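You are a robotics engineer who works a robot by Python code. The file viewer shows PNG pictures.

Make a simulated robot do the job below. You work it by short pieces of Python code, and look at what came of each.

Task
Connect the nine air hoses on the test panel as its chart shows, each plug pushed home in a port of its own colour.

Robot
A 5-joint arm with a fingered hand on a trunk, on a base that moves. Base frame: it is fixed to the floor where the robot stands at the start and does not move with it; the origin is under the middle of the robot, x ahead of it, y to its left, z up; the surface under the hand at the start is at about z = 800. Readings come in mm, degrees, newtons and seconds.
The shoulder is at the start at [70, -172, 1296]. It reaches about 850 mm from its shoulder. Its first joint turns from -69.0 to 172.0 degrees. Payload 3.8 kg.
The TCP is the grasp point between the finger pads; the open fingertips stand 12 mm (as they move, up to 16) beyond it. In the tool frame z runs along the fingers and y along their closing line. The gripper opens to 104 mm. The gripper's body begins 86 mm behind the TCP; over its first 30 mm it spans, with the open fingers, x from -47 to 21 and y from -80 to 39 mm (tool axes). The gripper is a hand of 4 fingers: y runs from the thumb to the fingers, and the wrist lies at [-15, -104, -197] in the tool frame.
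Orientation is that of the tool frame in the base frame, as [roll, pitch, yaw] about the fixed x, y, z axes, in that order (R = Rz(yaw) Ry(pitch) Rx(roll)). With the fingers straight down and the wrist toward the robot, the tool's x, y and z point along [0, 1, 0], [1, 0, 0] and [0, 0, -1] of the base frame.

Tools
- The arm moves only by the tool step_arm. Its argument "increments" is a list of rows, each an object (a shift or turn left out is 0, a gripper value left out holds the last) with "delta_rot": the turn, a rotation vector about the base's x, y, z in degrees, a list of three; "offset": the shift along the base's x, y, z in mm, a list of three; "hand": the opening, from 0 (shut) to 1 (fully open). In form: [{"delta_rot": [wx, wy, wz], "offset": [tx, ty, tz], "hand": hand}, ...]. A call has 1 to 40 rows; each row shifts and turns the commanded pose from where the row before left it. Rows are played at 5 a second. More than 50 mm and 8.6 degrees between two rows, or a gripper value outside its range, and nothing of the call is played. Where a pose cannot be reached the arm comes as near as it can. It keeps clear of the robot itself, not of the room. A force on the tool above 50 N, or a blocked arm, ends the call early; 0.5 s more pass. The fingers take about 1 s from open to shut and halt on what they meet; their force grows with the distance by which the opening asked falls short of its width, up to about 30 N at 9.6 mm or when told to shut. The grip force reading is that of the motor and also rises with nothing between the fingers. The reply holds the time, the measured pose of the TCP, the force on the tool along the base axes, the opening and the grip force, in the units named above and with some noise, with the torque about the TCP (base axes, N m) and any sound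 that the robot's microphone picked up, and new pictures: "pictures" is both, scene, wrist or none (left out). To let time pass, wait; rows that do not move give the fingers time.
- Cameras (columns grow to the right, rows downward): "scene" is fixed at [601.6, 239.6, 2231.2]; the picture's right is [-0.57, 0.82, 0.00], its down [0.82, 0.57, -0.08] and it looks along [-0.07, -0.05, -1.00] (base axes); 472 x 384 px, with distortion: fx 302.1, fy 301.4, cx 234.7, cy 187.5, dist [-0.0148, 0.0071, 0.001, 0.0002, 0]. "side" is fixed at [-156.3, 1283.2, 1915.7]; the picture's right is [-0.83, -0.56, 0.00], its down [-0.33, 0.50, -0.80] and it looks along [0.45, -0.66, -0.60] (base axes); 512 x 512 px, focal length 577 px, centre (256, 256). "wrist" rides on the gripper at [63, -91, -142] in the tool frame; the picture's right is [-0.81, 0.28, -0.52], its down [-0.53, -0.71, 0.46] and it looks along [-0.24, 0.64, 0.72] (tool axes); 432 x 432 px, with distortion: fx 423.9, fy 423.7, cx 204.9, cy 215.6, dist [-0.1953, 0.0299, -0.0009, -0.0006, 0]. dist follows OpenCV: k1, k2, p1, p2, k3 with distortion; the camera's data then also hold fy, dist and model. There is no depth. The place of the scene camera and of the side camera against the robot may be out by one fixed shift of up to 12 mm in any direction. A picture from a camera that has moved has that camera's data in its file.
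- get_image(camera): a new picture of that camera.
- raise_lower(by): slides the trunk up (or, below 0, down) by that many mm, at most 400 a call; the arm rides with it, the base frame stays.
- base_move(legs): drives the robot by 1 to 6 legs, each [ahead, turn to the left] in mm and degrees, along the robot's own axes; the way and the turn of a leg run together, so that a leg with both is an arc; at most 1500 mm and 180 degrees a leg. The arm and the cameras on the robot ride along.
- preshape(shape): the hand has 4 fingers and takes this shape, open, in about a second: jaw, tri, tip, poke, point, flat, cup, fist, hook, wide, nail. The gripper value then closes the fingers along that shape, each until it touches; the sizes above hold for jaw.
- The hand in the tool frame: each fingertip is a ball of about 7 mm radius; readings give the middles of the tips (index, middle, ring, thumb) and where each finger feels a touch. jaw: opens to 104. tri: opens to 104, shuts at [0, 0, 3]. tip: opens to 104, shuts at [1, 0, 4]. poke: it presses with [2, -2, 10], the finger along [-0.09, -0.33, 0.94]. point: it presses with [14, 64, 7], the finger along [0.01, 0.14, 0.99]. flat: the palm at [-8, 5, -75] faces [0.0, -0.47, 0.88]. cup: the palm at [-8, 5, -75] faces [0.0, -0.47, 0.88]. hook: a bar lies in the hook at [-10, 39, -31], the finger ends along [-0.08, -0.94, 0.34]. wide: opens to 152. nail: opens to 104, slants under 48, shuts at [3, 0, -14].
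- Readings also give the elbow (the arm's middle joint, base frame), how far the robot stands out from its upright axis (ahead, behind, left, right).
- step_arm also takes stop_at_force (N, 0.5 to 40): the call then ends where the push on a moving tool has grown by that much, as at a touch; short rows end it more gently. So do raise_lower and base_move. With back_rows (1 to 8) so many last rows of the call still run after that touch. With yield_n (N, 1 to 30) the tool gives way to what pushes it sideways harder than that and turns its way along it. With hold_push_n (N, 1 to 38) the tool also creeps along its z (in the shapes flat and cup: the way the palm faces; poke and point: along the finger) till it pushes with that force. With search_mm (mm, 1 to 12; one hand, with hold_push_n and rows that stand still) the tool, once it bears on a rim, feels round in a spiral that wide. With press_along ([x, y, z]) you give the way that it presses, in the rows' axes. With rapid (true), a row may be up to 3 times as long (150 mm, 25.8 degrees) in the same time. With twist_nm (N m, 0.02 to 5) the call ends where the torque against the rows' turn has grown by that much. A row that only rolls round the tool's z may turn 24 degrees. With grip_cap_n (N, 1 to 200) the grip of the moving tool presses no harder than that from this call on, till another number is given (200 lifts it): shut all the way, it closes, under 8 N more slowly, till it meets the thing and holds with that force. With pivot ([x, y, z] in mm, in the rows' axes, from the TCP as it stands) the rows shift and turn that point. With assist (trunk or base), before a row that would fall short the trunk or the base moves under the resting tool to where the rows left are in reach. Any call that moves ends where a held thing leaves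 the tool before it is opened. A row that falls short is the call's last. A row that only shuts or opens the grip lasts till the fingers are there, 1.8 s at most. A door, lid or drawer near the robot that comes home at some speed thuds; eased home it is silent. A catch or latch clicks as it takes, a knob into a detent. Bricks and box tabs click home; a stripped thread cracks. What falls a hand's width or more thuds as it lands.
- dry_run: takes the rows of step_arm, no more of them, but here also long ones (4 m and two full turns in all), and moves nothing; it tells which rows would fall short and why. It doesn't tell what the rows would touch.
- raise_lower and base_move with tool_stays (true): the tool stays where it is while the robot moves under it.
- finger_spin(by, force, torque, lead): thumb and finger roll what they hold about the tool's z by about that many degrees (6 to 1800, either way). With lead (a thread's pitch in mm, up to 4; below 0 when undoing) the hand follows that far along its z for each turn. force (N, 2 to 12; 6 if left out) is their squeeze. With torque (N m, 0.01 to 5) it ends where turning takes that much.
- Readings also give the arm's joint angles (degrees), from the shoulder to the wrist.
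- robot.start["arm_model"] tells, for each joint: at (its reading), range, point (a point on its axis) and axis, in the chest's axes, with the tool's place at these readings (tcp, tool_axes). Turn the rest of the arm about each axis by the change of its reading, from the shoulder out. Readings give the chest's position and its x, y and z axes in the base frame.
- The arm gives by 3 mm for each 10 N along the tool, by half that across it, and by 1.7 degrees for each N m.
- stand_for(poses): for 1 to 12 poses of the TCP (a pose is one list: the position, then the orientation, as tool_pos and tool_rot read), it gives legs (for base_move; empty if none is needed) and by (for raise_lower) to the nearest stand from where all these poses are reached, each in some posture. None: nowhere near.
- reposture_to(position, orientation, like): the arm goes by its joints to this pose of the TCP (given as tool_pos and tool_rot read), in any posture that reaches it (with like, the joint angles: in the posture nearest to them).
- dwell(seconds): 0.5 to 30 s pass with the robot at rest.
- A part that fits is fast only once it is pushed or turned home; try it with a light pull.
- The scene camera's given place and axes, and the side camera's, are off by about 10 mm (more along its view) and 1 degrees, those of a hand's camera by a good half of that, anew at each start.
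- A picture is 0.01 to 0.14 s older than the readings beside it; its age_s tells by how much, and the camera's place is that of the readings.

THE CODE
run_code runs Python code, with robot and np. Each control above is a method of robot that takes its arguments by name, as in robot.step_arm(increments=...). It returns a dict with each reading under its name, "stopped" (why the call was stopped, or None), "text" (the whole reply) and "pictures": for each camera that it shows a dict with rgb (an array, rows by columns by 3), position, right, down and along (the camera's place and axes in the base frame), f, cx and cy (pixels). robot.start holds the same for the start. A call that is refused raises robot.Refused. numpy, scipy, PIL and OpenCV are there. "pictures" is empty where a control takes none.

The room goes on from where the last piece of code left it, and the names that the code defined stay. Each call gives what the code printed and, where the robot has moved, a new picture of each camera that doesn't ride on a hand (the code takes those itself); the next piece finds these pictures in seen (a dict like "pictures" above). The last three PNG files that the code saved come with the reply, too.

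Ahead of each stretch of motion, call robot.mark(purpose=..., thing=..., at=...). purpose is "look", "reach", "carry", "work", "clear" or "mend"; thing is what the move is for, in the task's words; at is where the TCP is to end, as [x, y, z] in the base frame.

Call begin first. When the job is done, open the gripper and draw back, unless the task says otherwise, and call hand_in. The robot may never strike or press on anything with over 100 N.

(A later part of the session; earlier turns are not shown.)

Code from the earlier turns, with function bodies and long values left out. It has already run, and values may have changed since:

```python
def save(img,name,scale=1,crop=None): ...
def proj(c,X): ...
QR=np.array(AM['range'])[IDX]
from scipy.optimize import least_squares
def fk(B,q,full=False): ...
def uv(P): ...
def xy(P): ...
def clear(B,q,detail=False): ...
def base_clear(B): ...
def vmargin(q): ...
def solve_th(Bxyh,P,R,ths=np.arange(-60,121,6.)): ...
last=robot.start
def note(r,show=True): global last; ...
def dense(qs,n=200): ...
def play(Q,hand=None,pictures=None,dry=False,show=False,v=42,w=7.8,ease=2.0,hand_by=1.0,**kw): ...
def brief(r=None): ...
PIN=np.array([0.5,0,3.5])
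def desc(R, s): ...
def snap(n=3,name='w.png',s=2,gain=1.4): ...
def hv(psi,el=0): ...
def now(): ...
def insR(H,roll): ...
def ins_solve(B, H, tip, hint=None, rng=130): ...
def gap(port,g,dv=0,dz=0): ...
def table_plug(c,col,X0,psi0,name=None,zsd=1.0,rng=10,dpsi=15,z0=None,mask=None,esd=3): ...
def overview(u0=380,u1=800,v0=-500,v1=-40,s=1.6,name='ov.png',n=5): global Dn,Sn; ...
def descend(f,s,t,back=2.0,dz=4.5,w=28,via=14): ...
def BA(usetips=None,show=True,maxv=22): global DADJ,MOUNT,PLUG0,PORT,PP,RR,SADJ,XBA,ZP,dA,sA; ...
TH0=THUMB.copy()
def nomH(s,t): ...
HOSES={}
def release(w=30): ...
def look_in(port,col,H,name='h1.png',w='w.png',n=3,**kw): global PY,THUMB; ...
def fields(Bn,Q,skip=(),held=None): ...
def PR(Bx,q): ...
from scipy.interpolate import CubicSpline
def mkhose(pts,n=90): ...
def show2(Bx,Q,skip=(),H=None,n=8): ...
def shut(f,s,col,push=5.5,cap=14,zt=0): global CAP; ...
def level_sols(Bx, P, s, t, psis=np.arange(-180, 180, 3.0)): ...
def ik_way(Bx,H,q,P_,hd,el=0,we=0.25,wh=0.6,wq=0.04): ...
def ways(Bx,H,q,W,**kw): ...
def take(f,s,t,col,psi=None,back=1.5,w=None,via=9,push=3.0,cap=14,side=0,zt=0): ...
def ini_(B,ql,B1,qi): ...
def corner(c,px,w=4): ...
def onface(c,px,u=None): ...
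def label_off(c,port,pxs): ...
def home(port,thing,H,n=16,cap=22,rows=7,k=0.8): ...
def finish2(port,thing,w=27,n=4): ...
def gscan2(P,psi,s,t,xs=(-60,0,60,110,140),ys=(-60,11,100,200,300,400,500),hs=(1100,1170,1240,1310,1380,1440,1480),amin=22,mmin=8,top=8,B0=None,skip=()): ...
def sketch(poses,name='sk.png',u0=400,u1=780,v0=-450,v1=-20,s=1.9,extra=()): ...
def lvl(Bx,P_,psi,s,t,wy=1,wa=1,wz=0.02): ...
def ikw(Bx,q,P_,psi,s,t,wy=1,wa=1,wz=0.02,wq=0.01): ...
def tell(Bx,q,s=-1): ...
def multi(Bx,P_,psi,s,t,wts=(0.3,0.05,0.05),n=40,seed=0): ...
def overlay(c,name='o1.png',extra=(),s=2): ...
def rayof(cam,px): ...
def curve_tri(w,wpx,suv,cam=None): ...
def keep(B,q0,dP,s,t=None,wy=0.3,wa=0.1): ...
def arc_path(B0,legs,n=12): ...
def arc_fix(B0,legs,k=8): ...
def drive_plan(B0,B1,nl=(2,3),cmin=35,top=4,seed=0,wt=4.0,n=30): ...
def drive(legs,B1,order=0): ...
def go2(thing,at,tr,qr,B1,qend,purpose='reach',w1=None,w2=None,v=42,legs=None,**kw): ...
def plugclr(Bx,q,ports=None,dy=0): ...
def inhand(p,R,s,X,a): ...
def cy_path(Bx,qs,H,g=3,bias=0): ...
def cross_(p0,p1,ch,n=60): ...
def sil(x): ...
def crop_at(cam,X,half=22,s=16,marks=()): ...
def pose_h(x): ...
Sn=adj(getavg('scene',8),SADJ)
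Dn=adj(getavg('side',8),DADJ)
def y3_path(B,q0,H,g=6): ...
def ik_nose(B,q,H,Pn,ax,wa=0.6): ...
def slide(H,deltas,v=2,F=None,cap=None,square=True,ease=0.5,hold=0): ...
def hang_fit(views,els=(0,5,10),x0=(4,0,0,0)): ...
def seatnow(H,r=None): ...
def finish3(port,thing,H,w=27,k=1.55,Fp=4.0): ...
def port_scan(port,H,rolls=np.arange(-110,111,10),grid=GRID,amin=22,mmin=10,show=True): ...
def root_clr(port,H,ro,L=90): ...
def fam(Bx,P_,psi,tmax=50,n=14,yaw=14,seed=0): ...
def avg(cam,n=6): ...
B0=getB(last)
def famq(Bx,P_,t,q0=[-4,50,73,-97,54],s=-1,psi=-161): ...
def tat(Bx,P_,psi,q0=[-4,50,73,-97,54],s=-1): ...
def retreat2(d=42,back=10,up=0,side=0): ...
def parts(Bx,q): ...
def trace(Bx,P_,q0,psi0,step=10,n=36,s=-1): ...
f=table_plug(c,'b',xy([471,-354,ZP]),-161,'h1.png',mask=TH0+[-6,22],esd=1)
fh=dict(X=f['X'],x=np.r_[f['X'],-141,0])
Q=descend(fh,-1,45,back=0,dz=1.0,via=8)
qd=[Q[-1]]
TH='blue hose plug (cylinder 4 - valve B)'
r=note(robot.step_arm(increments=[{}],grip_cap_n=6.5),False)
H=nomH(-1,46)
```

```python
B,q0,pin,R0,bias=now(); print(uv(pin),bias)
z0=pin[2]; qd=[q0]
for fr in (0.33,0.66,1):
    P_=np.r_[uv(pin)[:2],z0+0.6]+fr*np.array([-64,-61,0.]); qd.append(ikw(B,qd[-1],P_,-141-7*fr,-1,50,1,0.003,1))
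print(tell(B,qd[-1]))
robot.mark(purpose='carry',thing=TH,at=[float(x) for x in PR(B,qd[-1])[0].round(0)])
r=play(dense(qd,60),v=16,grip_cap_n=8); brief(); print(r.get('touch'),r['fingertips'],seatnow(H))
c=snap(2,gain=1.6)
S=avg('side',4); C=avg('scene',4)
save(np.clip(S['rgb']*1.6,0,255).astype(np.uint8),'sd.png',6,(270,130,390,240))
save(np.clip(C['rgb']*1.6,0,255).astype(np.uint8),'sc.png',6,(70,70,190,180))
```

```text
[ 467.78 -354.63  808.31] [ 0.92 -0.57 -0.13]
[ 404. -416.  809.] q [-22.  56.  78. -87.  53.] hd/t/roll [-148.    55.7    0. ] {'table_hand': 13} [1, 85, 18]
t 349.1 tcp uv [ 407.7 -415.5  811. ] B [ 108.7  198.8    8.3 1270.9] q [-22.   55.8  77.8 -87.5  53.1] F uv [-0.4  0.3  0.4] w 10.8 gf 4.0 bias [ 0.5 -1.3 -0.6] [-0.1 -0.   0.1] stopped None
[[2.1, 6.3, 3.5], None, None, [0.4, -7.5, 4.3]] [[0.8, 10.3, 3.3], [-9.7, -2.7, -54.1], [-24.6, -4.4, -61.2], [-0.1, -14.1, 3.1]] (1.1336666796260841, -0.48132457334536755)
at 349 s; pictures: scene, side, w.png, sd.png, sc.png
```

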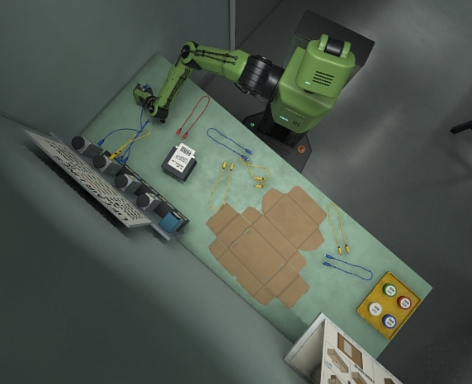

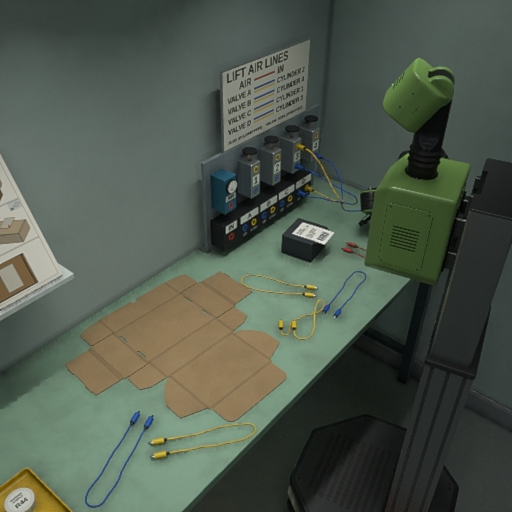

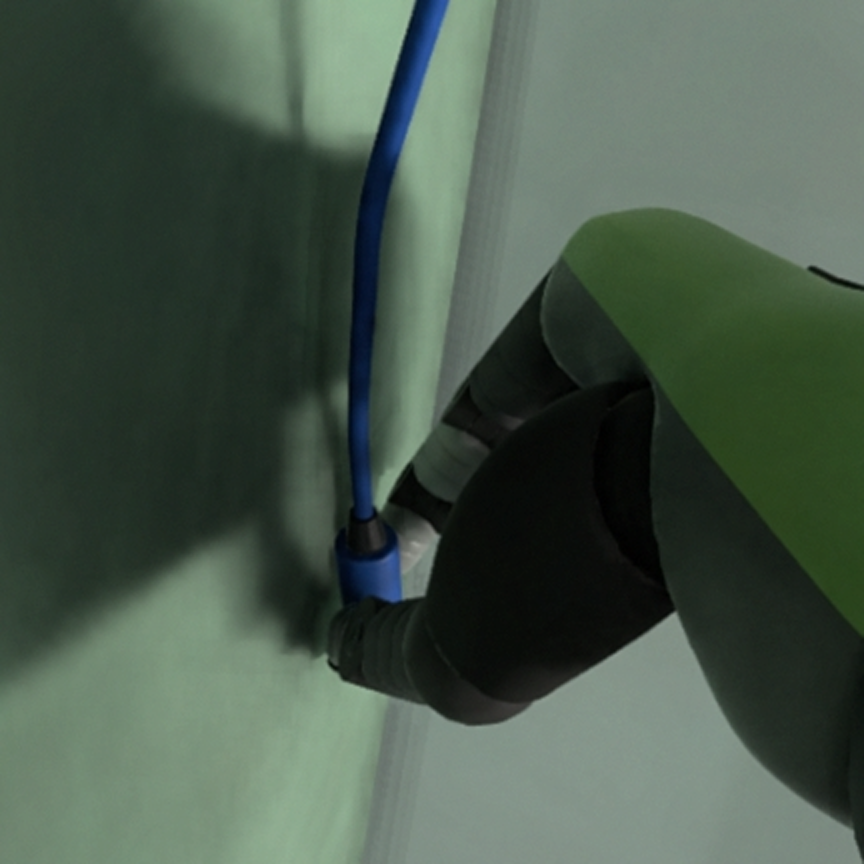

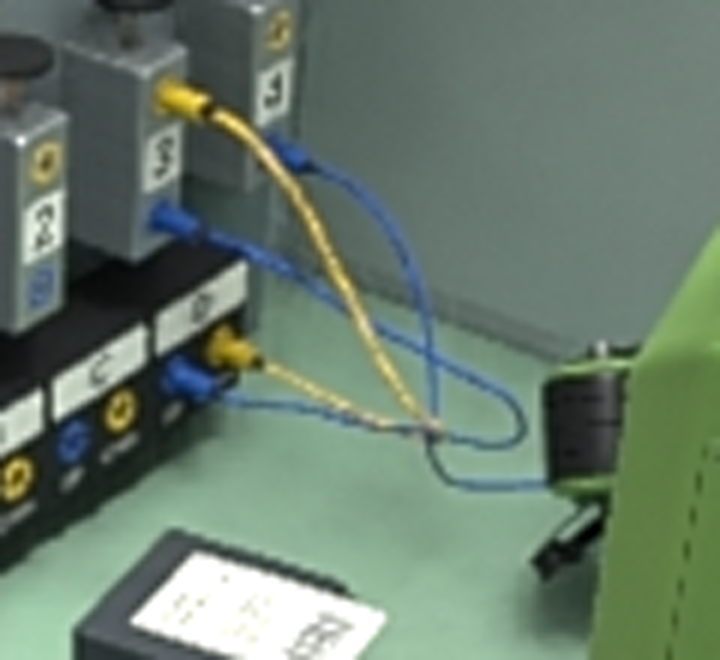

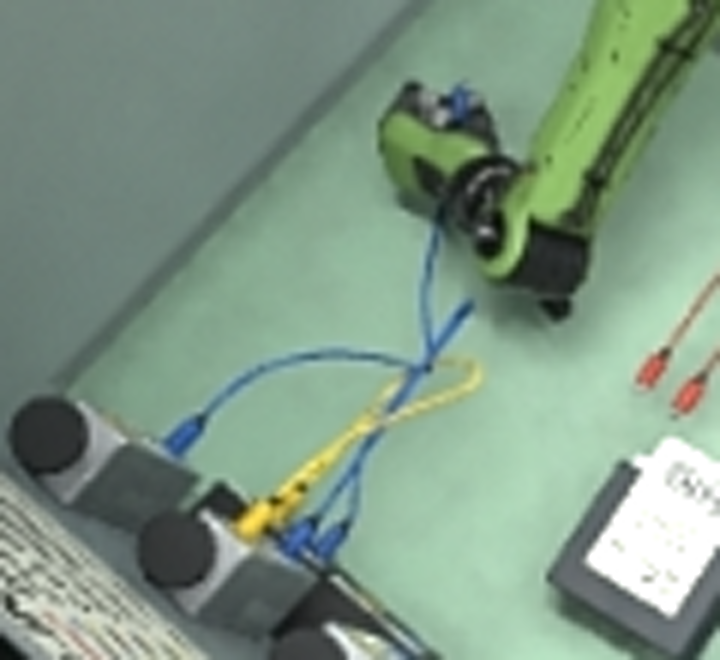

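```python
H=nomH(-1,47); print(H)
Hn=look_in(None,'b',H,sx=4,st=8,se=4,dts=(-6,0,6),rng=3.6); print(Hn)
B,q0,pin,R0,bias=now(); print(uv(pin),bias,desc(R0,-1))
```

```text
{'s': -1, 'X': array([-0.52,  0.  ,  4.6 ]), 'a': array([-0.68,  0.  ,  0.73]), 't': np.float64(47.0), 'e': np.float64(0.0)}
in hand [ 3.36 -0.31  1.92 53.26 -7.08] sd [0.39 0.54 0.91 0.65 1.06] 76 78 0.26
rings {}
plug centre from the tips middle: along -3.0, outward 1.6; tips apart 24.4 w 10.8 gf 4.0 [[2.1, 6.3, 3.5], None, None, [0.4, -7.5, 4.3]]
   e from the tips 0.9
{'s': -1, 'X': array([ 3.36, -0.31,  1.92]), 'a': array([-0.59, -0.12,  0.8 ]), 't': np.float64(53.26079800142726), 'e': np.float64(-7.084443526146153)}
[ 405.05 -415.9   809.21] [ 0.33 -0.84 -0.39] [-148.1   55.7   -0. ]
at 349 s; pictures: w.png, h1.png
```

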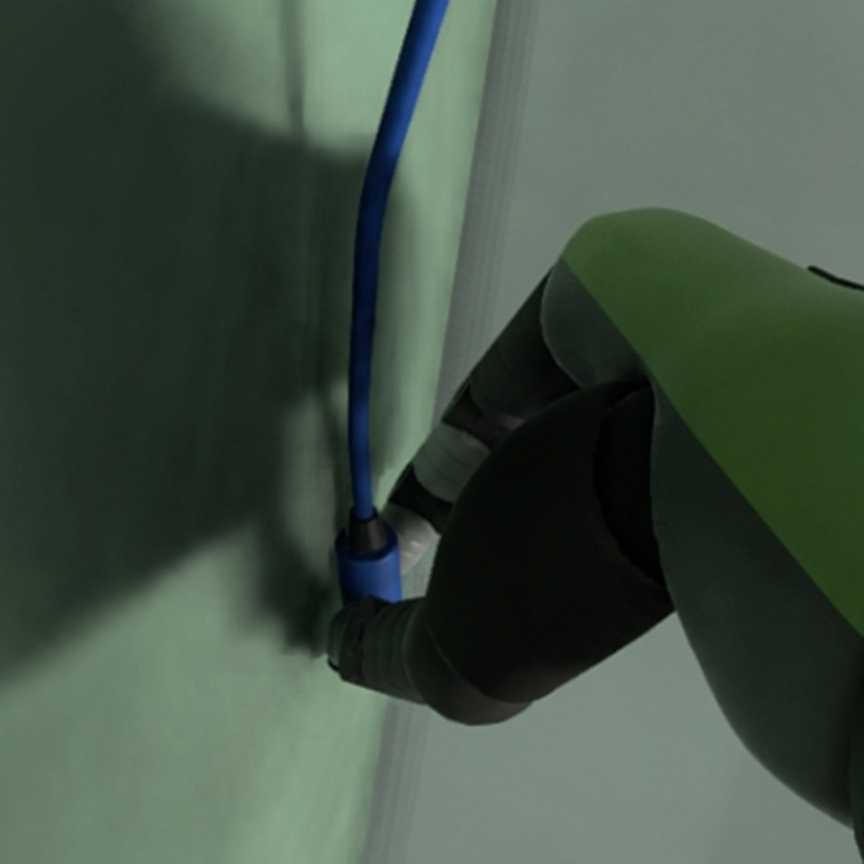

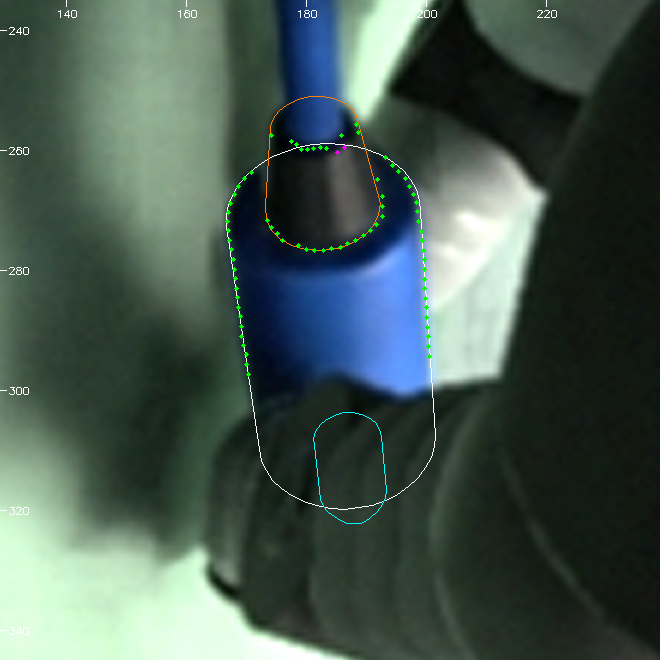

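```python
robot.mark(purpose='reach',thing=TH,at=[float(x) for x in (pin-hv(-148)*7).round(0)])
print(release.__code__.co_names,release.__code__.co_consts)
q1=keep(B,q0,[0,0,-0.8],-1)
release(25); brief(); print(last.get('touch'))
c=snap(3,gain=1.6)
f=table_plug(c,'b',pin+[0,0,-2]-hv(-148)*3,-152,'h1.png',mask=TH0+[-6,22],esd=1,rng=15)
```

```text
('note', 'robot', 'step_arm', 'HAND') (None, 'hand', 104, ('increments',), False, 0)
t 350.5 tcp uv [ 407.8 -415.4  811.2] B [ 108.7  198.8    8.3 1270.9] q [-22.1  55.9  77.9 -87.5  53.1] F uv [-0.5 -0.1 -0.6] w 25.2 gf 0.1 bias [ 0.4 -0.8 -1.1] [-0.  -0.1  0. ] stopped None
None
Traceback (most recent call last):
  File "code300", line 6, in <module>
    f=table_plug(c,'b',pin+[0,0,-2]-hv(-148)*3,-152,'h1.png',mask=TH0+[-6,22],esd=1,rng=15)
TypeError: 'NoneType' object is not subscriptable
at 351 s; pictures: scene, side, w.png
```

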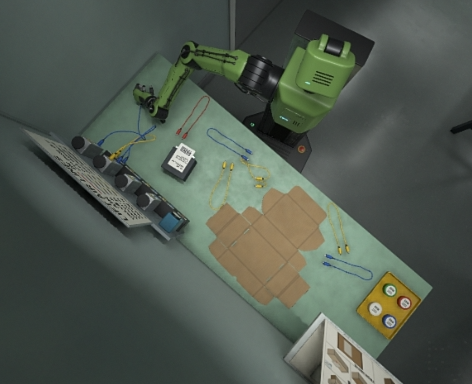

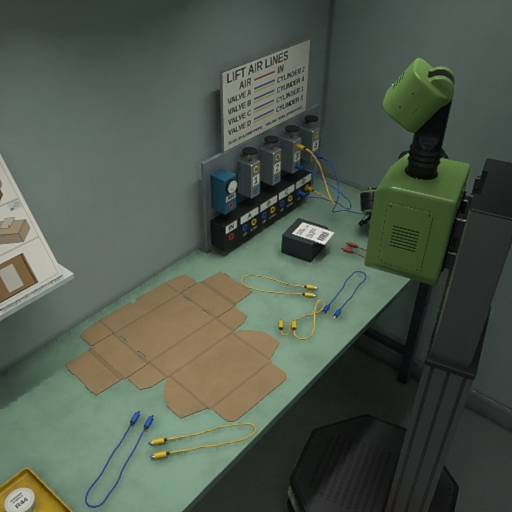

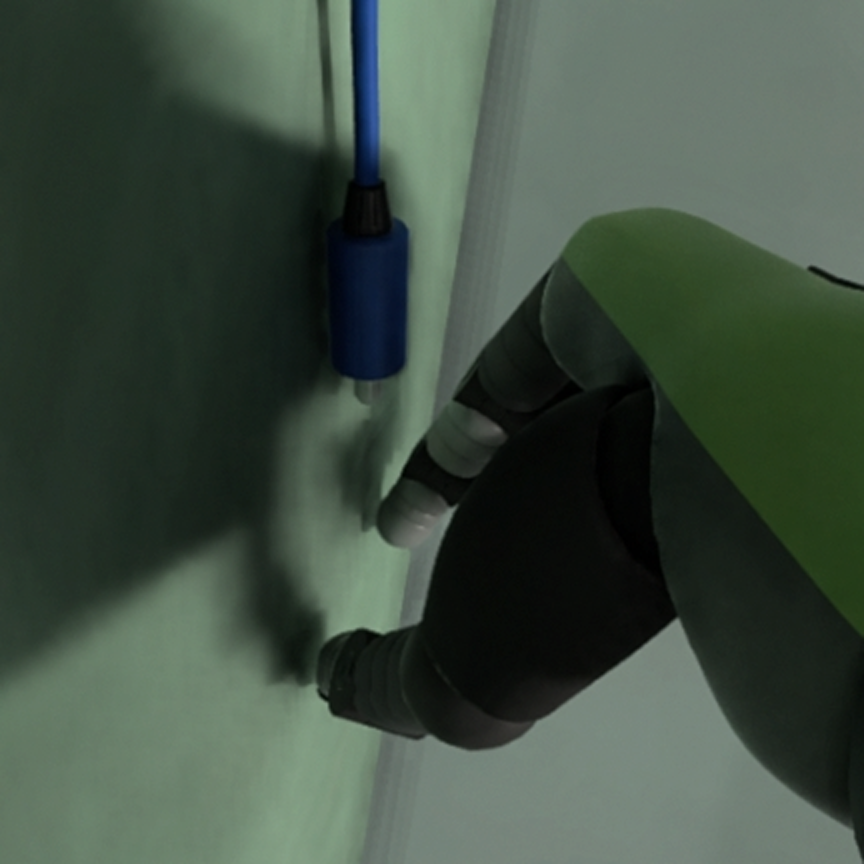

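```python
f=table_plug(c,'b',np.r_[(pin-hv(-150)*56)[:2],ZP],-152,'h1.png',mask=TH0+[-6,22],esd=1,rng=15)
S=avg('side',4); C=avg('scene',4)
save(np.clip(S['rgb']*1.6,0,255).astype(np.uint8),'sd.png',6,(270,130,390,240))
save(np.clip(C['rgb']*1.6,0,255).astype(np.uint8),'sc.png',6,(70,70,190,180))
```

```text
on bench [ 467.06 -387.76  806.81] [-163.02    0.  ] sd [0.35 1.7  0.58 3.35 0.95] 56 62 0.36
at 351 s; pictures: h1.png, sd.png, sc.png
```

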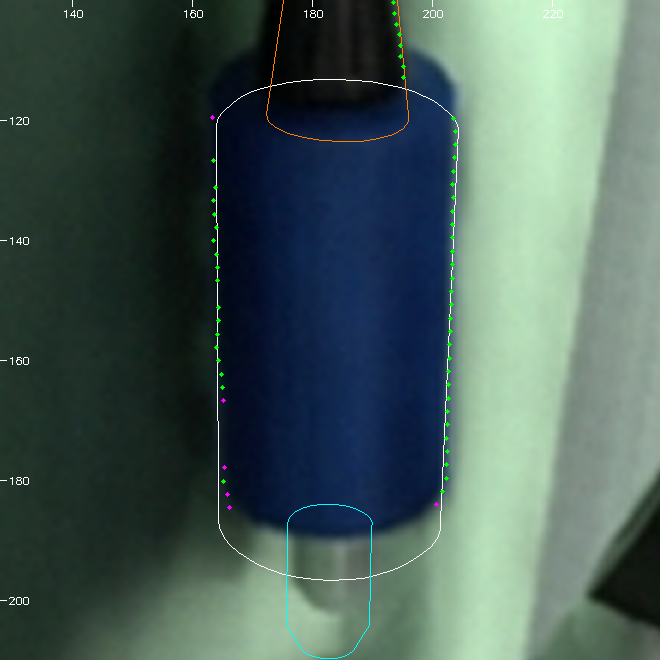

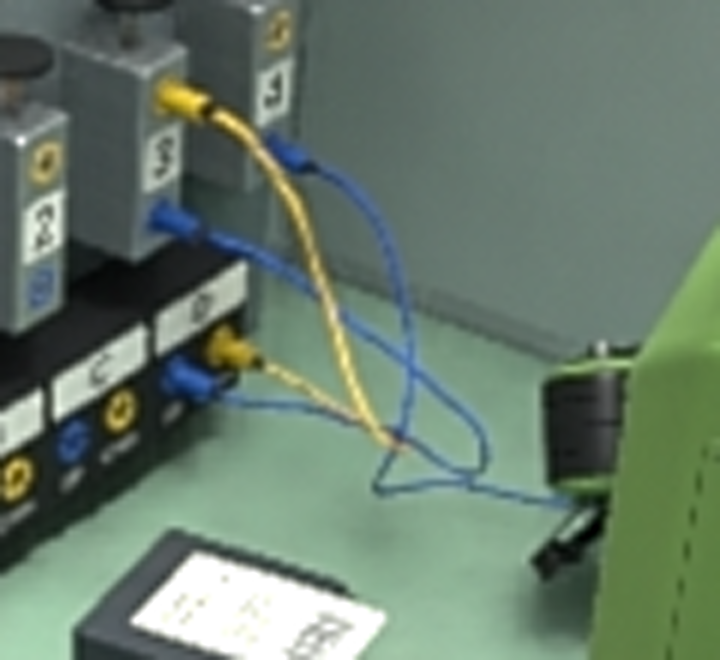

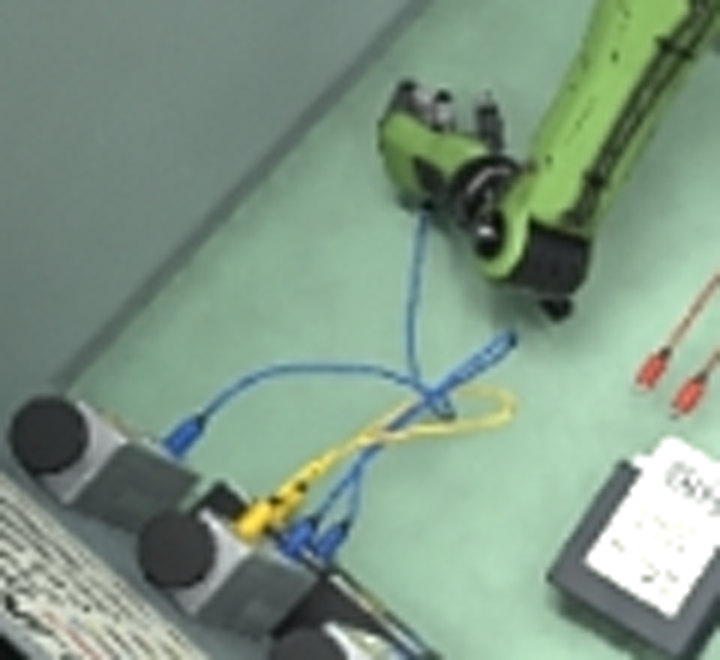

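```python
c=snap(6,gain=2.2)
for ps in (-150,-160):
    f=table_plug(c,'b',xy([470,-386.5,ZP]),ps,'h1.png',mask=TH0+[-6,22],esd=1,rng=2.5,dpsi=0)
```

```text
on bench [ 469.51 -384.01  807.61] [-156.99   -0.24] sd [0.17 1.11 0.32 0.86 0.3 ] 104 104 0.23
on bench [ 469.5  -384.23  807.54] [-157.19   -0.21] sd [0.16 1.1  0.32 0.85 0.29] 104 104 0.23
at 351 s; pictures: w.png, h1.png
```

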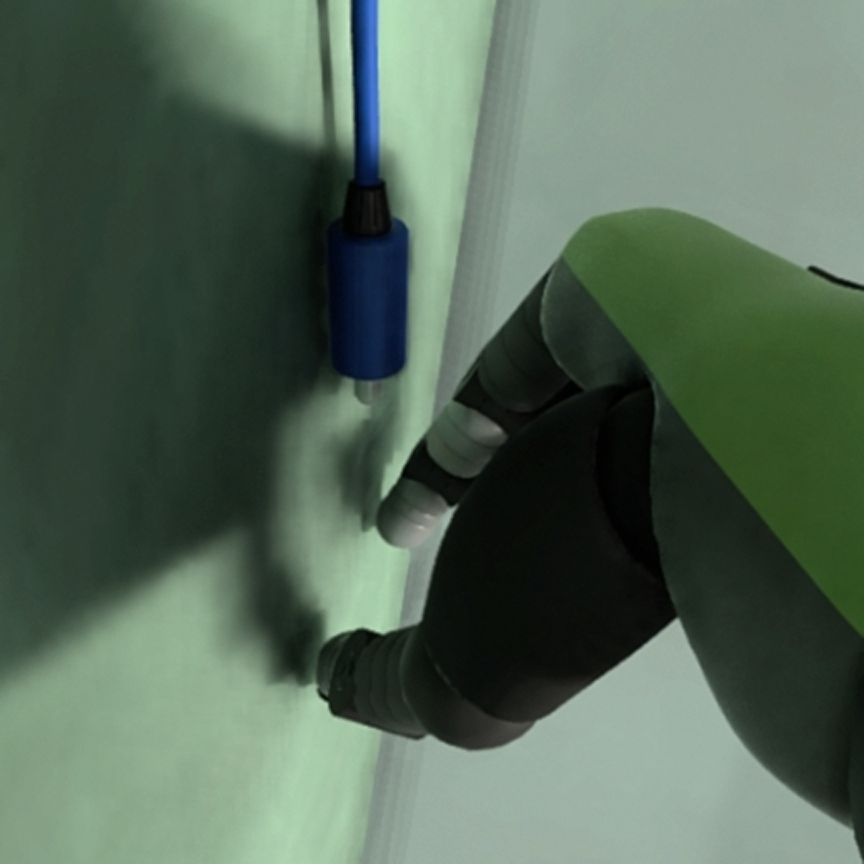

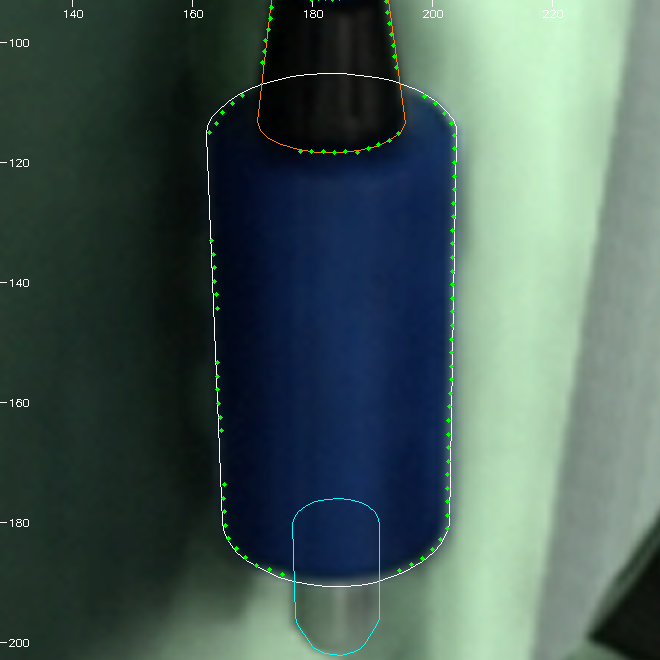

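```python
H=nomH(-1,55); H['X']=H['X']+H['a']*2
grid=np.array([[108.7,198.8,h] for h in (1200,1240,1271,1310,1350,1390,1430)])
for ro in (0,-10,-20,-30,-40,-50,-60,-70,-80):
    R=insR(H,ro); Pn=gap('Bb',-6)-R@(H['X']+H['a']*22.3)+R@PIN
    Bs,Qs=solve_th(grid,Pn,R)
    if not len(Bs): print(ro,'none'); continue
    F=fields(Bs,Qs); m=vmargin(Qs); bc=base_clear(Bs)
    print('roll',ro,root_clr('Bb',H,ro),{k:v for k,v in clear(Bs[0],Qs[0],True).items() if v<25})
    for i in range(len(Bs)):
        if m[i]>6 and bc[i]>20: print('    ',Bs[i][2:].round(0),Qs[i].round(0),'hand %.0f arm %.0f hose %.0f m %.0f base %.0f'%(F[0][i],F[1][i],F[2][i],m[i],bc[i]))
```

```text
roll 0 {'2b': 5} {'manifold_hand': 22, 'printer_hand': 19}
     [  26. 1310.] [-32.  64.  81.  20.  -8.] hand 7 arm 77 hose 18 m 34 base 107
     [  30. 1350.] [-31.  58.  72.  25. -12.] hand 8 arm 77 hose 18 m 35 base 97
     [  34. 1390.] [-29.  53.  61.  32. -16.] hand 8 arm 77 hose 18 m 37 base 87
     [  40. 1430.] [-25.  47.  44.  42. -19.] hand 8 arm 77 hose 18 m 41 base 74
roll -10 {'2b': 6} {'manifold_hand': 23, 'printer_hand': 17}
     [  30. 1350.] [-35.  61.  79.  13. -16.] hand 8 arm 87 hose 45 m 31 base 96
     [  34. 1390.] [-33.  55.  69.  19. -20.] hand 8 arm 87 hose 45 m 33 base 87
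     [  39. 1430.] [-29.  49.  57.  26. -23.] hand 8 arm 87 hose 45 m 37 base 77
roll -20 {'Ay': 7} {'manifold_hand': 23, 'printer_hand': 12}
     [  31. 1350.] [-38.  64.  85.   0. -19.] hand 8 arm 98 hose 73 m 28 base 94
     [  35. 1390.] [-35.  57.  76.   6. -24.] hand 8 arm 98 hose 73 m 31 base 85
     [  39. 1430.] [-32.  51.  65.  12. -28.] hand 8 arm 98 hose 73 m 34 base 76
roll -30 {'Ay': 1} {'manifold_hand': 22, 'printer_hand': 6}
     [  30. 1310.] [-42.  74.  97. -15. -16.] hand 6 arm 105 hose 84 m 24 base 98
     [  33. 1350.] [-40.  65.  90. -11. -23.] hand 6 arm 105 hose 84 m 26 base 90
     [  37. 1390.] [-37.  58.  81.  -7. -28.] hand 5 arm 105 hose 84 m 29 base 82
     [  40. 1430.] [-34.  51.  71.  -1. -33.] hand 6 arm 105 hose 84 m 32 base 74
roll -40 {'Ay': -2, '1b': 6} {'manifold_hand': 23, 'printer_hand': -1}
     [  36. 1350.] [-43.  67.  93. -23. -25.] hand -1 arm 107 hose 85 m 23 base 83
     [  39. 1390.] [-39.  58.  85. -18. -33.] hand -1 arm 107 hose 85 m 27 base 77
     [  41. 1430.] [-34.  51.  75. -13. -39.] hand -1 arm 107 hose 85 m 32 base 72
roll -50 {'Ay': -4, '1b': 3} {'manifold_hand': 23, 'printer_hand': -6}
     [ -17. 1200.] [  28.   -9.   92.  -80. -139.] hand -6 arm 61 hose 85 m 14 base 159
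     [ -18. 1240.] [  26.  -10.   86.  -72. -141.] hand -6 arm 82 hose 85 m 13 base 156
     [ -19. 1271.] [  25.  -11.   81.  -66. -142.] hand -6 arm 95 hose 85 m 12 base 154
     [ -21. 1310.] [  25.  -12.   73.  -58. -144.] hand -6 arm 105 hose 85 m 11 base 149
     [ -23. 1350.] [  26.  -14.   62.  -49. -146.] hand -6 arm 105 hose 85 m 9 base 142
     [  39. 1350.] [-45.  66.  95. -33. -29.] hand -5 arm 105 hose 85 m 21 base 76
     [ -27. 1390.] [  31.  -16.   44.  -37. -148.] hand -6 arm 105 hose 85 m 7 base 132
     [  41. 1390.] [-38.  57.  87. -29. -39.] hand -6 arm 105 hose 85 m 28 base 72
     [  41. 1430.] [-31.  49.  77. -24. -48.] hand -6 arm 105 hose 85 m 35 base 71
roll -60 {'Ab': 11, 'Ay': -10, '1b': 3} {'manifold_hand': 23, 'printer_hand': -7}
     [  -1. 1200.] [  20.    9.  103.  -82. -129.] hand -7 arm 39 hose 85 m 32 base 175
     [   0. 1240.] [  16.   10.   99.  -75. -127.] hand -7 arm 65 hose 85 m 33 base 172
     [   1. 1271.] [  14.   11.   96.  -70. -125.] hand -7 arm 79 hose 85 m 34 base 169
     [   3. 1310.] [  12.   13.   91.  -63. -123.] hand -7 arm 92 hose 85 m 36 base 164
     [   6. 1350.] [   9.   15.   85.  -55. -119.] hand -7 arm 97 hose 85 m 38 base 157
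     [  43. 1350.] [-46.  65.  95. -43. -33.] hand -7 arm 97 hose 85 m 20 base 67
     [  10. 1390.] [   6.   19.   79.  -48. -113.] hand -7 arm 97 hose 85 m 42 base 146
     [  41. 1390.] [-33.  52.  87. -40. -52.] hand -7 arm 97 hose 85 m 33 base 72
     [  21. 1430.] [ -2.  27.  74. -39. -98.] hand -7 arm 97 hose 85 m 50 base 119
     [  31. 1430.] [-13.  37.  76. -38. -79.] hand -7 arm 97 hose 85 m 53 base 95
roll -70 {'Ab': 2, 'Ay': -9} {'manifold_hand': 23, 'printer_hand': -7}
     [  12. 1200.] [   9.   27.  110.  -84. -115.] hand -7 arm 43 hose 85 m 31 base 141
     [  15. 1240.] [   4.   31.  106.  -77. -109.] hand -7 arm 64 hose 85 m 38 base 133
     [  19. 1271.] [  -1.   34.  103.  -72. -103.] hand -7 arm 82 hose 85 m 41 base 125
     [  25. 1310.] [-10.  40.  99. -65. -91.] hand -7 arm 87 hose 85 m 45 base 110
     [  39. 1350.] [-30.  53.  94. -55. -61.] hand -7 arm 87 hose 85 m 36 base 77
     [  45. 1350.] [-41.  60.  95. -53. -46.] hand -7 arm 87 hose 85 m 25 base 64
roll -80 {'Ab': 3, 'Ay': -5} {'manifold_hand': 23, 'printer_hand': -13}
     [  23. 1200.] [ -4.  44. 113. -86. -99.] hand -13 arm 52 hose 85 m 29 base 113
     [  28. 1240.] [-13.  48. 109. -80. -89.] hand -13 arm 75 hose 85 m 35 base 102
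     [  33. 1271.] [-21.  52. 106. -75. -78.] hand -13 arm 78 hose 85 m 38 base 91
     [  41. 1310.] [-34.  58. 100. -68. -61.] hand -13 arm 78 hose 85 m 32 base 72
at 351 s; pictures: none, as the robot has not moved
```

```python
for Bx in ([108.7,198.8,8.3,1271],[108.7,198.8,20,1380],[108.7,198.8,26,1400],[108.7,198.8,34,1390],[108.7,198.8,39,1430],[108.7,198.8,30,1350]):
    Bx=np.array(Bx,float); print('stand',Bx)
    for P_,ps in (([473,-382],-157),([473,-382],-146),([473,-382],-135),([410,-410],-150),([410,-380],-150)):
        q,d,c_,e=tat(Bx,P_+[ZP],ps,q0=[-15,46,45,-60,64]); print('  ',P_,q.round(0),d,c_,round(e,1))
```

```text
stand [ 108.7  198.8    8.3 1271. ]
   [473, -382] [ -4.  51.  70. -91.  51.] [-157.    45.7    0. ] [-1, 108, -20] 0.0
   [473, -382] [-13.  53.  78. -86.  50.] [-146.    46.7    0. ] [-1, 99, -17] 0.0
   [473, -382] [-22.  57.  84. -79.  51.] [-135.   47.   -0.] [-1, 95, 6] 0.0
   [410, -410] [-20.  55.  77. -89.  53.] [-150.    54.6   -0. ] [-1, 86, 9] 0.0
   [410, -380] [-21.  54.  83. -93.  55.] [-150.    53.2   -0. ] [-1, 85, 4] 0.0
stand [ 108.7  198.8   20.  1380. ]
   [473, -382] [ -5.  46.  37. -66.  61.] [-157.    44.4    0. ] [-1, 111, -16] 0.0
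   [473, -382] [-16.  47.  51. -63.  63.] [-146.    43.7   -0. ] [-1, 107, -6] 0.0
   [473, -382] [-28.  50.  61. -55.  67.] [-135.    39.8   -0. ] [-1, 117, 14] 0.0
   [410, -410] [-21.  47.  49. -65.  64.] [-150.    49.6   -0. ] [-1, 99, 25] 0.0
   [410, -380] [-24.  46.  57. -71.  67.] [-150.    49.3   -0. ] [-1, 95, 15] 0.0
stand [ 108.7  198.8   26.  1400. ]
   [473, -382] [ -0.  45.  17. -53.  62.] [-157.    44.4    0. ] [-1, 111, -16] 0.0
   [473, -382] [-16.  45.  38. -57.  65.] [-146.    45.7    0. ] [-1, 102, -13] 0.0
   [473, -382] [-29.  48.  52. -50.  71.] [-135.    40.7   -0. ] [-1, 115, 14] 0.0
   [410, -410] [-19.  44.  34. -57.  66.] [-150.    50.9    0. ] [-1, 96, 21] 0.0
   [410, -380] [-23.  43.  45. -65.  69.] [-150.    51.8   -0. ] [-1, 88, 8] 0.0
stand [ 108.7  198.8   34.  1390. ]
   [473, -382] [ -5.  45.   9. -49.  66.] [-153.9   49.5    3. ] [-2, 91, -38] 0.8
   [473, -382] [-15.  44.  24. -54.  64.] [-146.    54.1    0. ] [-1, 80, -42] 0.0
   [473, -382] [-32.  46.  45. -54.  72.] [-135.    50.4   -0. ] [-1, 85, -4] 0.0
   [410, -410] [-16.  42.  15. -50.  65.] [-150.    57.3    0. ] [-1, 78, 1] 0.0
   [410, -380] [-21.  41.  30. -64.  66.] [-150.   61.    0.] [-1, 66, -15] 0.0
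stand [ 108.7  198.8   39.  1430. ]
   [473, -382] [-16.  41.   9. -31.  89.] [-151.4   33.7    8.9] [-3, 106, -9] 1.8
   [473, -382] [-17.  41.   9. -29.  79.] [-143.4   38.8    3.6] [-2, 109, 0] 1.0
   [473, -382] [-26.  41.  23. -31.  77.] [-135.    41.2    0. ] [-1, 113, 15] 0.0
   [410, -410] [-23.  39.   9. -26.  86.] [-146.5   39.     4.5] [-2, 115, 57] 1.0
   [410, -380] [-17.  38.   9. -39.  76.] [-148.3   49.1    1.6] [-2, 92, 21] 0.4
stand [ 108.7  198.8   30.  1350. ]
   [473, -382] [ -5.  47.  21. -67.  57.] [-157.    58.3    0. ] [-1, 76, -23] 0.0
   [473, -382] [-20.  47.  43. -71.  60.] [-146.   60.    0.] [-1, 67, -44] 0.0
   [473, -382] [-34.  50.  58. -67.  67.] [-135.    56.2   -0. ] [-1, 68, -18] 0.0
   [410, -410] [-23.  46.  38. -70.  61.] [-150.    65.2    0. ] [-9, 55, -18] 0.0
   [410, -380] [-25.  45.  47. -78.  63.] [-150.    66.2   -0. ] [-12, 52, -22] 0.0
at 351 s; pictures: none, as the robot has not moved
```

```python
overview(380,800,-500,-40,1.6)
def pdist(P,poly):
    A=poly[:-1]; D=poly[1:]-A; t_=np.clip(((P[:,None]-A)*D).sum(2)/(D*D).sum(1),0,1); return np.linalg.norm(P[:,None]-A-t_[...,None]*D,axis=2).min(1)
def fit3d(init,sp,dp,so=(70,70),do=(270,130),sc=6,nk=11,fix=(1,1),L=None):
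    sp=None if sp is None else (np.array(sp,float)+0.5)/sc+so-0.5; dp=None if dp is None else (np.array(dp,float)+0.5)/sc+do-0.5
    K0=init[np.linspace(0,len(init)-1,nk).astype(int)].copy(); tt=np.linspace(0,1,nk); ts=np.linspace(0,1,70); fr=np.ones(nk,bool); fr[0]=not fix[0]; fr[-1]=not fix[1]
    def cur(x): K=K0.copy(); K[fr]=x.reshape(-1,3); return K,CubicSpline(tt,K)(ts)
    def res(x):
        K,Cv=cur(x); out=[]
        for cam,pl in ((Sn,sp),(Dn,dp)):
            if pl is None: continue
            px=proj(cam,Cv); out+= [pdist(pl,px)*3,np.minimum(pdist(px,pl),3)*0.6]
        d=np.linalg.norm(np.diff(K,axis=0),axis=1); out+=[np.diff(K,2,axis=0).ravel()*0.03,(d-d.mean())*0.15,(K-K0).ravel()*0.01,np.maximum(0,802-Cv[:,2])]
        if L: out.append([(np.linalg.norm(np.diff(Cv,axis=0),axis=1).sum()-L)*0.2])
        return np.concatenate(out)
    r=least_squares(res,K0[fr].ravel(),max_nfev=80); K,Cv=cur(r.x); Cv=CubicSpline(tt,K)(np.linspace(0,1,110))
    print('len %.0f cost %.1f'%(np.linalg.norm(np.diff(Cv,axis=0),axis=1).sum(),r.cost),uv(K).round(0).astype(int).tolist()); return Cv
print({k:(len(v),uv(v[0]).round(0),uv(v[-1]).round(0)) for k,v in HOSES.items()})
hb=fit3d(HOSES['3b'],[(320,505),(370,445),(430,392),(480,357),(513,338),(470,372),(420,405),(375,445),(355,490)],[(200,235),(260,262),(330,305),(410,365),(470,420),(487,455),(478,473),(440,455),(390,432),(340,412),(280,405),(215,392)])
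hy=fit3d(HOSES['y1'],[(310,478),(370,435),(420,400),(470,388),(510,395),(510,415),(450,428),(380,440),(320,470)],[(262,365),(330,400),(375,432),(398,447),(365,400),(335,310),(310,230),(270,150),(215,115)])
i2=mkhose([[717,-309,987],[660,-300,965],[615,-270,910],[595,-245,860],[600,-240,825],[575,-285,815],[535,-330,805],[492,-372,807]],110)
h2=fit3d(i2,[(203,415),(250,378),(320,367),(390,377),(435,400),(452,415),(430,400),(412,370),(413,290),(425,215)],[(315,168),(370,200),(402,280),(413,370),(398,445),(377,490),(430,484),(490,487),(570,505)])
```

```text
{'3b': (120, array([ 717., -199.,  987.]), array([ 717., -226.,  870.])), 'b2': (120, array([ 717., -309.,  987.]), array([ 490., -345.,  805.])), 'y1': (120, array([ 717., -272.,  870.]), array([ 717., -199., 1063.]))}
len 444 cost 16.6 [[717, -199, 987], [674, -214, 971], [630, -216, 960], [586, -216, 945], [541, -210, 933], [523, -219, 895], [559, -229, 885], [598, -241, 879], [638, -251, 872], [675, -247, 864], [717, -226, 870]]
len 454 cost 22.8 [[717, -272, 870], [672, -263, 870], [629, -257, 866], [592, -240, 872], [568, -206, 899], [561, -171, 924], [588, -169, 960], [610, -174, 999], [640, -184, 1037], [669, -188, 1060], [717, -199, 1063]]
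len 441 cost 22.5 [[717, -309, 987], [676, -306, 982], [645, -288, 978], [621, -275, 946], [611, -275, 906], [602, -257, 870], [599, -231, 844], [596, -276, 828], [570, -313, 819], [539, -344, 806], [492, -372, 807]]
at 351 s; pictures: ov.png
```

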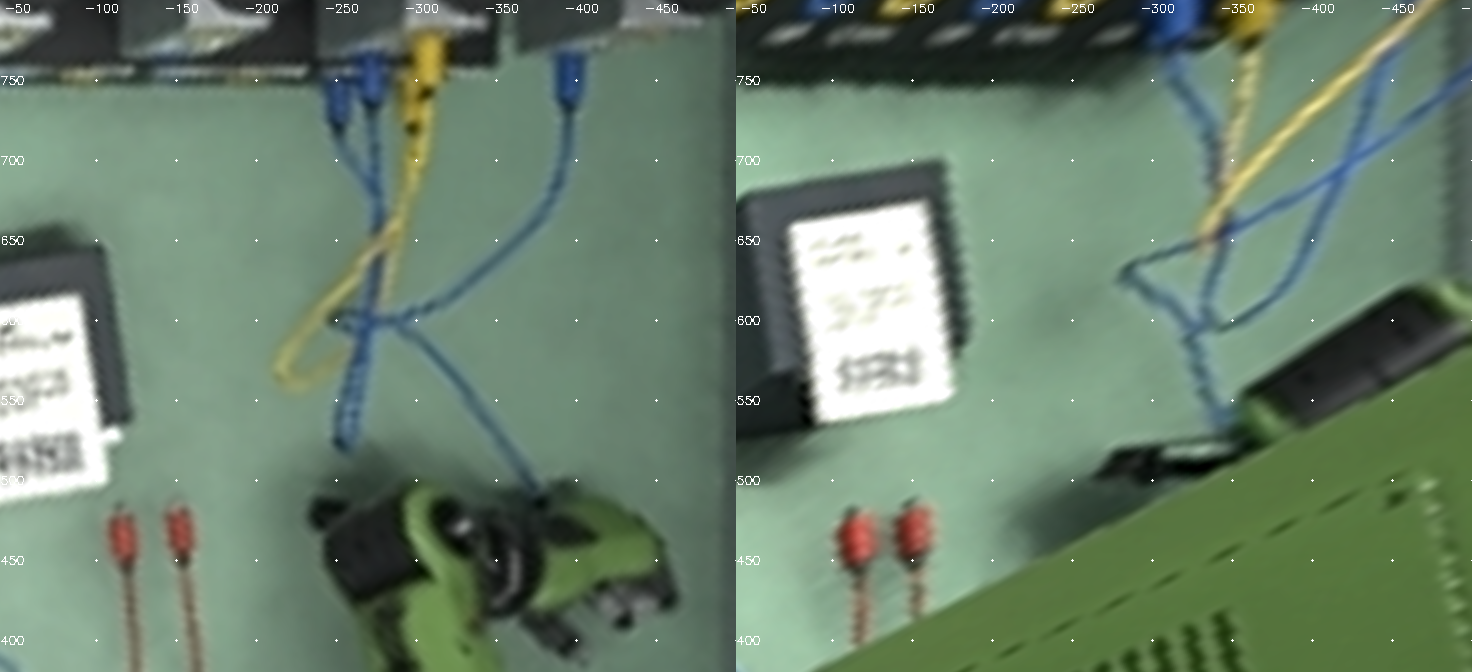

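```python
HOSES['3b']=hb; HOSES['y1']=hy; HOSES['b2']=h2
for Bx in ([108.7,198.8,30,1350],[108.7,198.8,32,1370],[108.7,198.8,34,1390]):
    Bx=np.array(Bx,float); print('stand',Bx)
    for P_,ps in (([474,-381],-140),([474,-381],-135),([474,-381],-130),([440,-385],-135),([430,-380],-130)):
        q,d,c_,e=tat(Bx,P_+[ZP],ps,q0=[-30,46,45,-55,70]); print('  ',P_,q.round(0),d,c_,round(e,1),parts(Bx,q)['cam'],parts(Bx,q)['wrist'])
    print('  ins',[(round(o[0]),o[1].round(0)) for o in ins_solve(Bx,H,gap('Bb',0),hint=-10)])
```

```text
stand [ 108.7  198.8   30.  1350. ]
   [474, -381] [-27.  48.  52. -70.  63.] [-140.    58.5    0. ] [-1, 63, -27] 0.0 [ 518. -205.  830.] [ 513. -192.  925.]
   [474, -381] [-34.  50.  58. -67.  67.] [-135.    56.2   -0. ] [-1, 67, -12] 0.0 [ 502. -203.  836.] [ 494. -193.  931.]
   [474, -381] [-41.  51.  64. -62.  72.] [-130.    52.5   -0. ] [-1, 78, 7] 0.0 [ 486. -203.  846.] [ 473. -199.  941.]
   [440, -385] [-40.  49.  63. -68.  71.] [-135.    56.8   -0. ] [-1, 72, 10] 0.0 [ 469. -207.  834.] [ 461. -196.  930.]
   [430, -380] [-50.  52.  71. -62.  81.] [-130.    50.4   -0. ] [-1, 97, 19] 0.0 [ 441. -203.  851.] [ 426. -202.  947.]
  ins [(-15, array([-37.,  63.,  85.,   5., -18.]))]
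stand [ 108.7  198.8   32.  1370. ]
   [474, -381] [-26.  47.  45. -64.  65.] [-140.    56.1    0. ] [-1, 69, -25] 0.0 [ 518. -206.  836.] [ 510. -195.  931.]
   [474, -381] [-33.  48.  52. -61.  69.] [-135.    53.5   -0. ] [-1, 75, -8] 0.0 [ 501. -204.  843.] [ 490. -198.  939.]
   [474, -381] [-41.  49.  58. -56.  75.] [-130.   49.   -0.] [-1, 89, 7] 0.0 [ 484. -205.  855.] [ 468. -206.  950.]
   [440, -385] [-40.  47.  58. -62.  74.] [-135.    53.7   -0. ] [-1, 82, 12] 0.0 [ 467. -208.  843.] [ 456. -201.  938.]
   [430, -380] [-52.  50.  67. -54.  86.] [-130.    44.5   -0. ] [-1, 111, 21] 0.0 [ 438. -208.  867.] [ 417. -214.  961.]
  ins [(-17, array([-36.,  60.,  81.,   6., -21.]))]
stand [ 108.7  198.8   34.  1390. ]
   [474, -381] [-24.  45.  37. -56.  67.] [-140.    53.2    0. ] [-1, 77, -21] 0.0 [ 517. -207.  844.] [ 505. -200.  939.]
   [474, -381] [-32.  46.  46. -54.  72.] [-135.    50.4   -0. ] [-1, 84, -1] 0.0 [ 500. -206.  852.] [ 485. -203.  947.]
   [474, -381] [-40.  47.  53. -48.  78.] [-130.    44.8   -0. ] [-1, 103, 7] 0.0 [ 482. -208.  866.] [ 462. -215.  960.]
   [440, -385] [-39.  45.  52. -55.  77.] [-135.    50.1   -0. ] [-1, 93, 13] 0.0 [ 466. -210.  852.] [ 451. -208.  947.]
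   [430, -380] [-53.  48.  62. -42.  92.] [-130.3   37.1   -0.5] [-1, 128, 24] 0.1 [ 434. -215.  886.] [ 408. -232.  977.]
  ins [(-18, array([-35.,  57.,  77.,   7., -23.])), (11, array([-25.,  50.,  52.,  46., -11.]))]
at 351 s; pictures: none, as the robot has not moved
```

```python
def dirv(hd,el): return xy([np.cos(np.radians(el))*np.cos(np.radians(hd)),np.cos(np.radians(el))*np.sin(np.radians(hd)),np.sin(np.radians(el))])
def ikc(Bx,q,H,P_,hd,el,wa=1.0,wq=0.02,wr=0.0,ro=0):
    Pt=xy(P_); dv=dirv(hd,el); q0_=np.array(q,float)
    def res_(x):
        p,R=fk(Bx,x)[:2]; return np.r_[p+R@H['X']-Pt,(R@H['a']-dv)*57*wa,(x-q0_)*wq,(np.degrees(np.arcsin(R[2,1]))-ro)*wr]
    return least_squares(res_,np.clip(q0_,QR[:,0]+8,QR[:,1]-8),bounds=(QR[:,0]+7,QR[:,1]-7)).x
def tellh(Bx,q,H,anchor=None,skip=()):
    p,R=fk(Bx,q)[:2]; X=p+R@H['X']; a=uv(R@H['a']); F=fields(Bx[None],q[None],skip,H); s=''
    if anchor is not None:
        rear=X-R@H['a']*24; d=xy(anchor)-rear; L=np.linalg.norm(d); d=R.T@d/L; n=np.cross(H['a'],[0,1,0]); n*=np.sign(n[0]); s=' L %.0f bend %.0f az %.0f'%(L,np.degrees(np.arccos(-d@H['a'])),np.degrees(np.arctan2(d@n,d[1])))
    cl={k:v for k,v in clear(Bx,q,True).items() if v<30}
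    return f"{uv(X).round(0)} hd {np.degrees(np.arctan2(a[1],a[0])):.0f} el {np.degrees(np.arcsin(a[2])):.0f} roll {np.degrees(np.arcsin(R[2,1])):.0f} q {q.round(0)} {[round(float(v[0])) for v in F[:3]]} {cl}"+s
B1=np.array([108.7,198.8,31,1360.]); H=nomH(-1,54); H['X']=H['X']+H['a']*2
q=tat(B1,[474,-381,ZP],-134,q0=[-30,46,45,-55,70])[0]; print(tellh(B1,q,H,[600,-245,850],('b2',)))
W=[([448,-378,822],-124,-3),([440,-320,842],-108,-5),([448,-235,852],-88,-3),([462,-165,878],-68,5),([505,-115,915],-42,14),([585,-65,918],-16,8),([665,-32,893],-2,0),([698,-26,871],0,0)]
for P_,hd,el in W:
    q=ikc(B1,q,H,P_,hd,el); print(tellh(B1,q,H,[600,-235,855],('b2',)))
```

```text
[ 472. -384.  807.] hd -128 el 0 roll -0 q [-35.  49.  56. -63.  69.] [-1, 72, -6] {'table_hand': 12} L 171 bend 16 az -72
[ 448. -378.  822.] hd -124 el -3 roll 1 q [-49.  52.  71. -64.  81.] [14, 90, 41] {'table_hand': 29} L 188 bend 16 az -24
[ 441. -320.  841.] hd -111 el -0 roll -9 q [-59.  57.  89. -69.  74.] [30, 90, 26] {} L 164 bend 47 az -16
[ 448. -234.  851.] hd -89 el 2 roll -28 q [-59.  57. 104. -74.  48.] [34, 102, 16] {} L 154 bend 100 az -29
[ 462. -165.  878.] hd -68 el 5 roll -49 q [-49.  51. 114. -88.   9.] [-3, 114, 60] {'printer_hand': 14, 'label_hand': -3} L 175 bend 142 az -31
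[ 506. -116.  916.] hd -45 el 2 roll -61 q [-44.  52. 122. -92. -18.] [11, 152, 54] {'printer_hand': 17, 'label_hand': 11} L 186 bend 158 az 43
[586. -65. 919.] hd -18 el -1 roll -59 q [-46.  60. 121. -72. -32.] [19, 159, 83] {'printer_hand': 19} L 192 bend 118 az 100
[665. -32. 893.] hd -2 el 0 roll -46 q [-44.  64. 108. -40. -33.] [-1, 132, 85] {'printer_hand': -1} L 211 bend 81 az 124
[698. -26. 871.] hd -0 el 0 roll -28 q [-41.  63.  94. -13. -25.] [-5, 109, 60] {'printer_hand': -5} L 222 bend 71 az 147
at 351 s; pictures: none, as the robot has not moved
```

```python
def wpath(Bx,q,H,W,anchor=None,skip=(),show=True):
    qs=[np.array(q,float)]
    for P_,hd,el,ro,wa,wr in W:
        qs.append(ikc(Bx,qs[-1],H,P_,hd,el,wa=wa,wr=wr,ro=ro))
        if show: print(tellh(Bx,qs[-1],H,anchor,skip))
    return qs
q=tat(B1,[474,-381,ZP],-134,q0=[-30,46,45,-55,70])[0]
W=[([455,-375,822],-122,-3,0,0.5,0.1),([448,-315,843],-106,-2,-10,0.5,0.05),([452,-235,858],-86,2,-28,0.5,0.05),([470,-175,895],-66,5,-42,0.5,0.05),([515,-120,935],-42,6,-48,0.5,0.1),([590,-68,932],-18,4,-40,0.5,0.2),([660,-36,905],-5,-2,-22,0.5,0.5),([698,-26,873],0,0,-12,1,0.5),([716,-26,870],0,0,-10,1,0.2),([731,-26,870],0,0,-10,1,0.2)]
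qs=wpath(B1,q,H,W,[600,-235,855],('b2',))
Q=dense(qs[:-2],200); show2(B1,Q,('b2',),H,n=14)
```

```text
[ 455. -375.  822.] hd -122 el -3 roll 0 q [-49.  53.  71. -63.  79.] [14, 89, 37] {'table_hand': 29} L 181 bend 17 az -25
[ 448. -315.  843.] hd -108 el 1 roll -12 q [-59.  57.  90. -69.  70.] [31, 89, 19] {} L 156 bend 51 az -18
[ 452. -235.  858.] hd -86 el 4 roll -30 q [-59.  58. 105. -75.  45.] [40, 104, 16] {} L 151 bend 103 az -29
[ 470. -175.  895.] hd -66 el 5 roll -44 q [-57.  60. 117. -83.  21.] [12, 136, 44] {'printer_hand': 25, 'label_hand': 12} L 166 bend 140 az -16
[ 515. -120.  935.] hd -43 el 4 roll -55 q [-54.  63. 126. -87.  -3.] [33, 170, 44] {} L 184 bend 150 az 52
[590. -68. 932.] hd -20 el -0 roll -52 q [-54.  73. 123. -68. -10.] [33, 173, 79] {} L 194 bend 118 az 101
[661. -35. 904.] hd -14 el -6 roll -35 q [-53.  80. 110. -37.   2.] [18, 160, 85] {'printer_hand': 19} L 215 bend 95 az 131
[699. -25. 872.] hd 1 el -4 roll -19 q [-43.  67.  89.  -0. -14.] [6, 114, 47] {'printer_hand': 6} L 223 bend 70 az 154
[716. -26. 870.] hd 0 el -1 roll -15 q [-38.  63.  84.   5. -17.] [5, 100, 40] {'printer_hand': 15} L 229 bend 66 az 160
[731. -26. 870.] hd -1 el 1 roll -7 q [-33.  59.  76.  16. -15.] [-10, 87, 20] {'manifold_hand': 21, 'printer_hand': 21} L 235 bend 64 az 169
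hand [-1.  8. 16. 29. 31. 35. 12. 29. 38. 29. 16. 16. 20.  6.] min -1 arm min 72 hoses [-6. 22. 38. 34.  5. 21. 45. 47. 51. 85. 85. 85. 77. 47.] min -6 margin 7
    [[474, -381, 807], [461, -385, 817], [456, -367, 824], [448, -339, 840], [451, -276, 845], [452, -223, 861], [466, -177, 891], [505, -121, 929], [553, -98, 938], [599, -56, 928], [642, -38, 912], [668, -32, 898], [687, -28, 888], [696, -25, 872]]
    nose heading/elev [(-128, 0), (-126, -2), (-120, -2), (-112, 0), (-100, 1), (-83, 3), (-68, 4), (-45, 3), (-30, 2), (-17, -1), (-15, -4), (-11, -7), (-5, -7), (0, -4)]
at 351 s; pictures: none, as the robot has not moved
```

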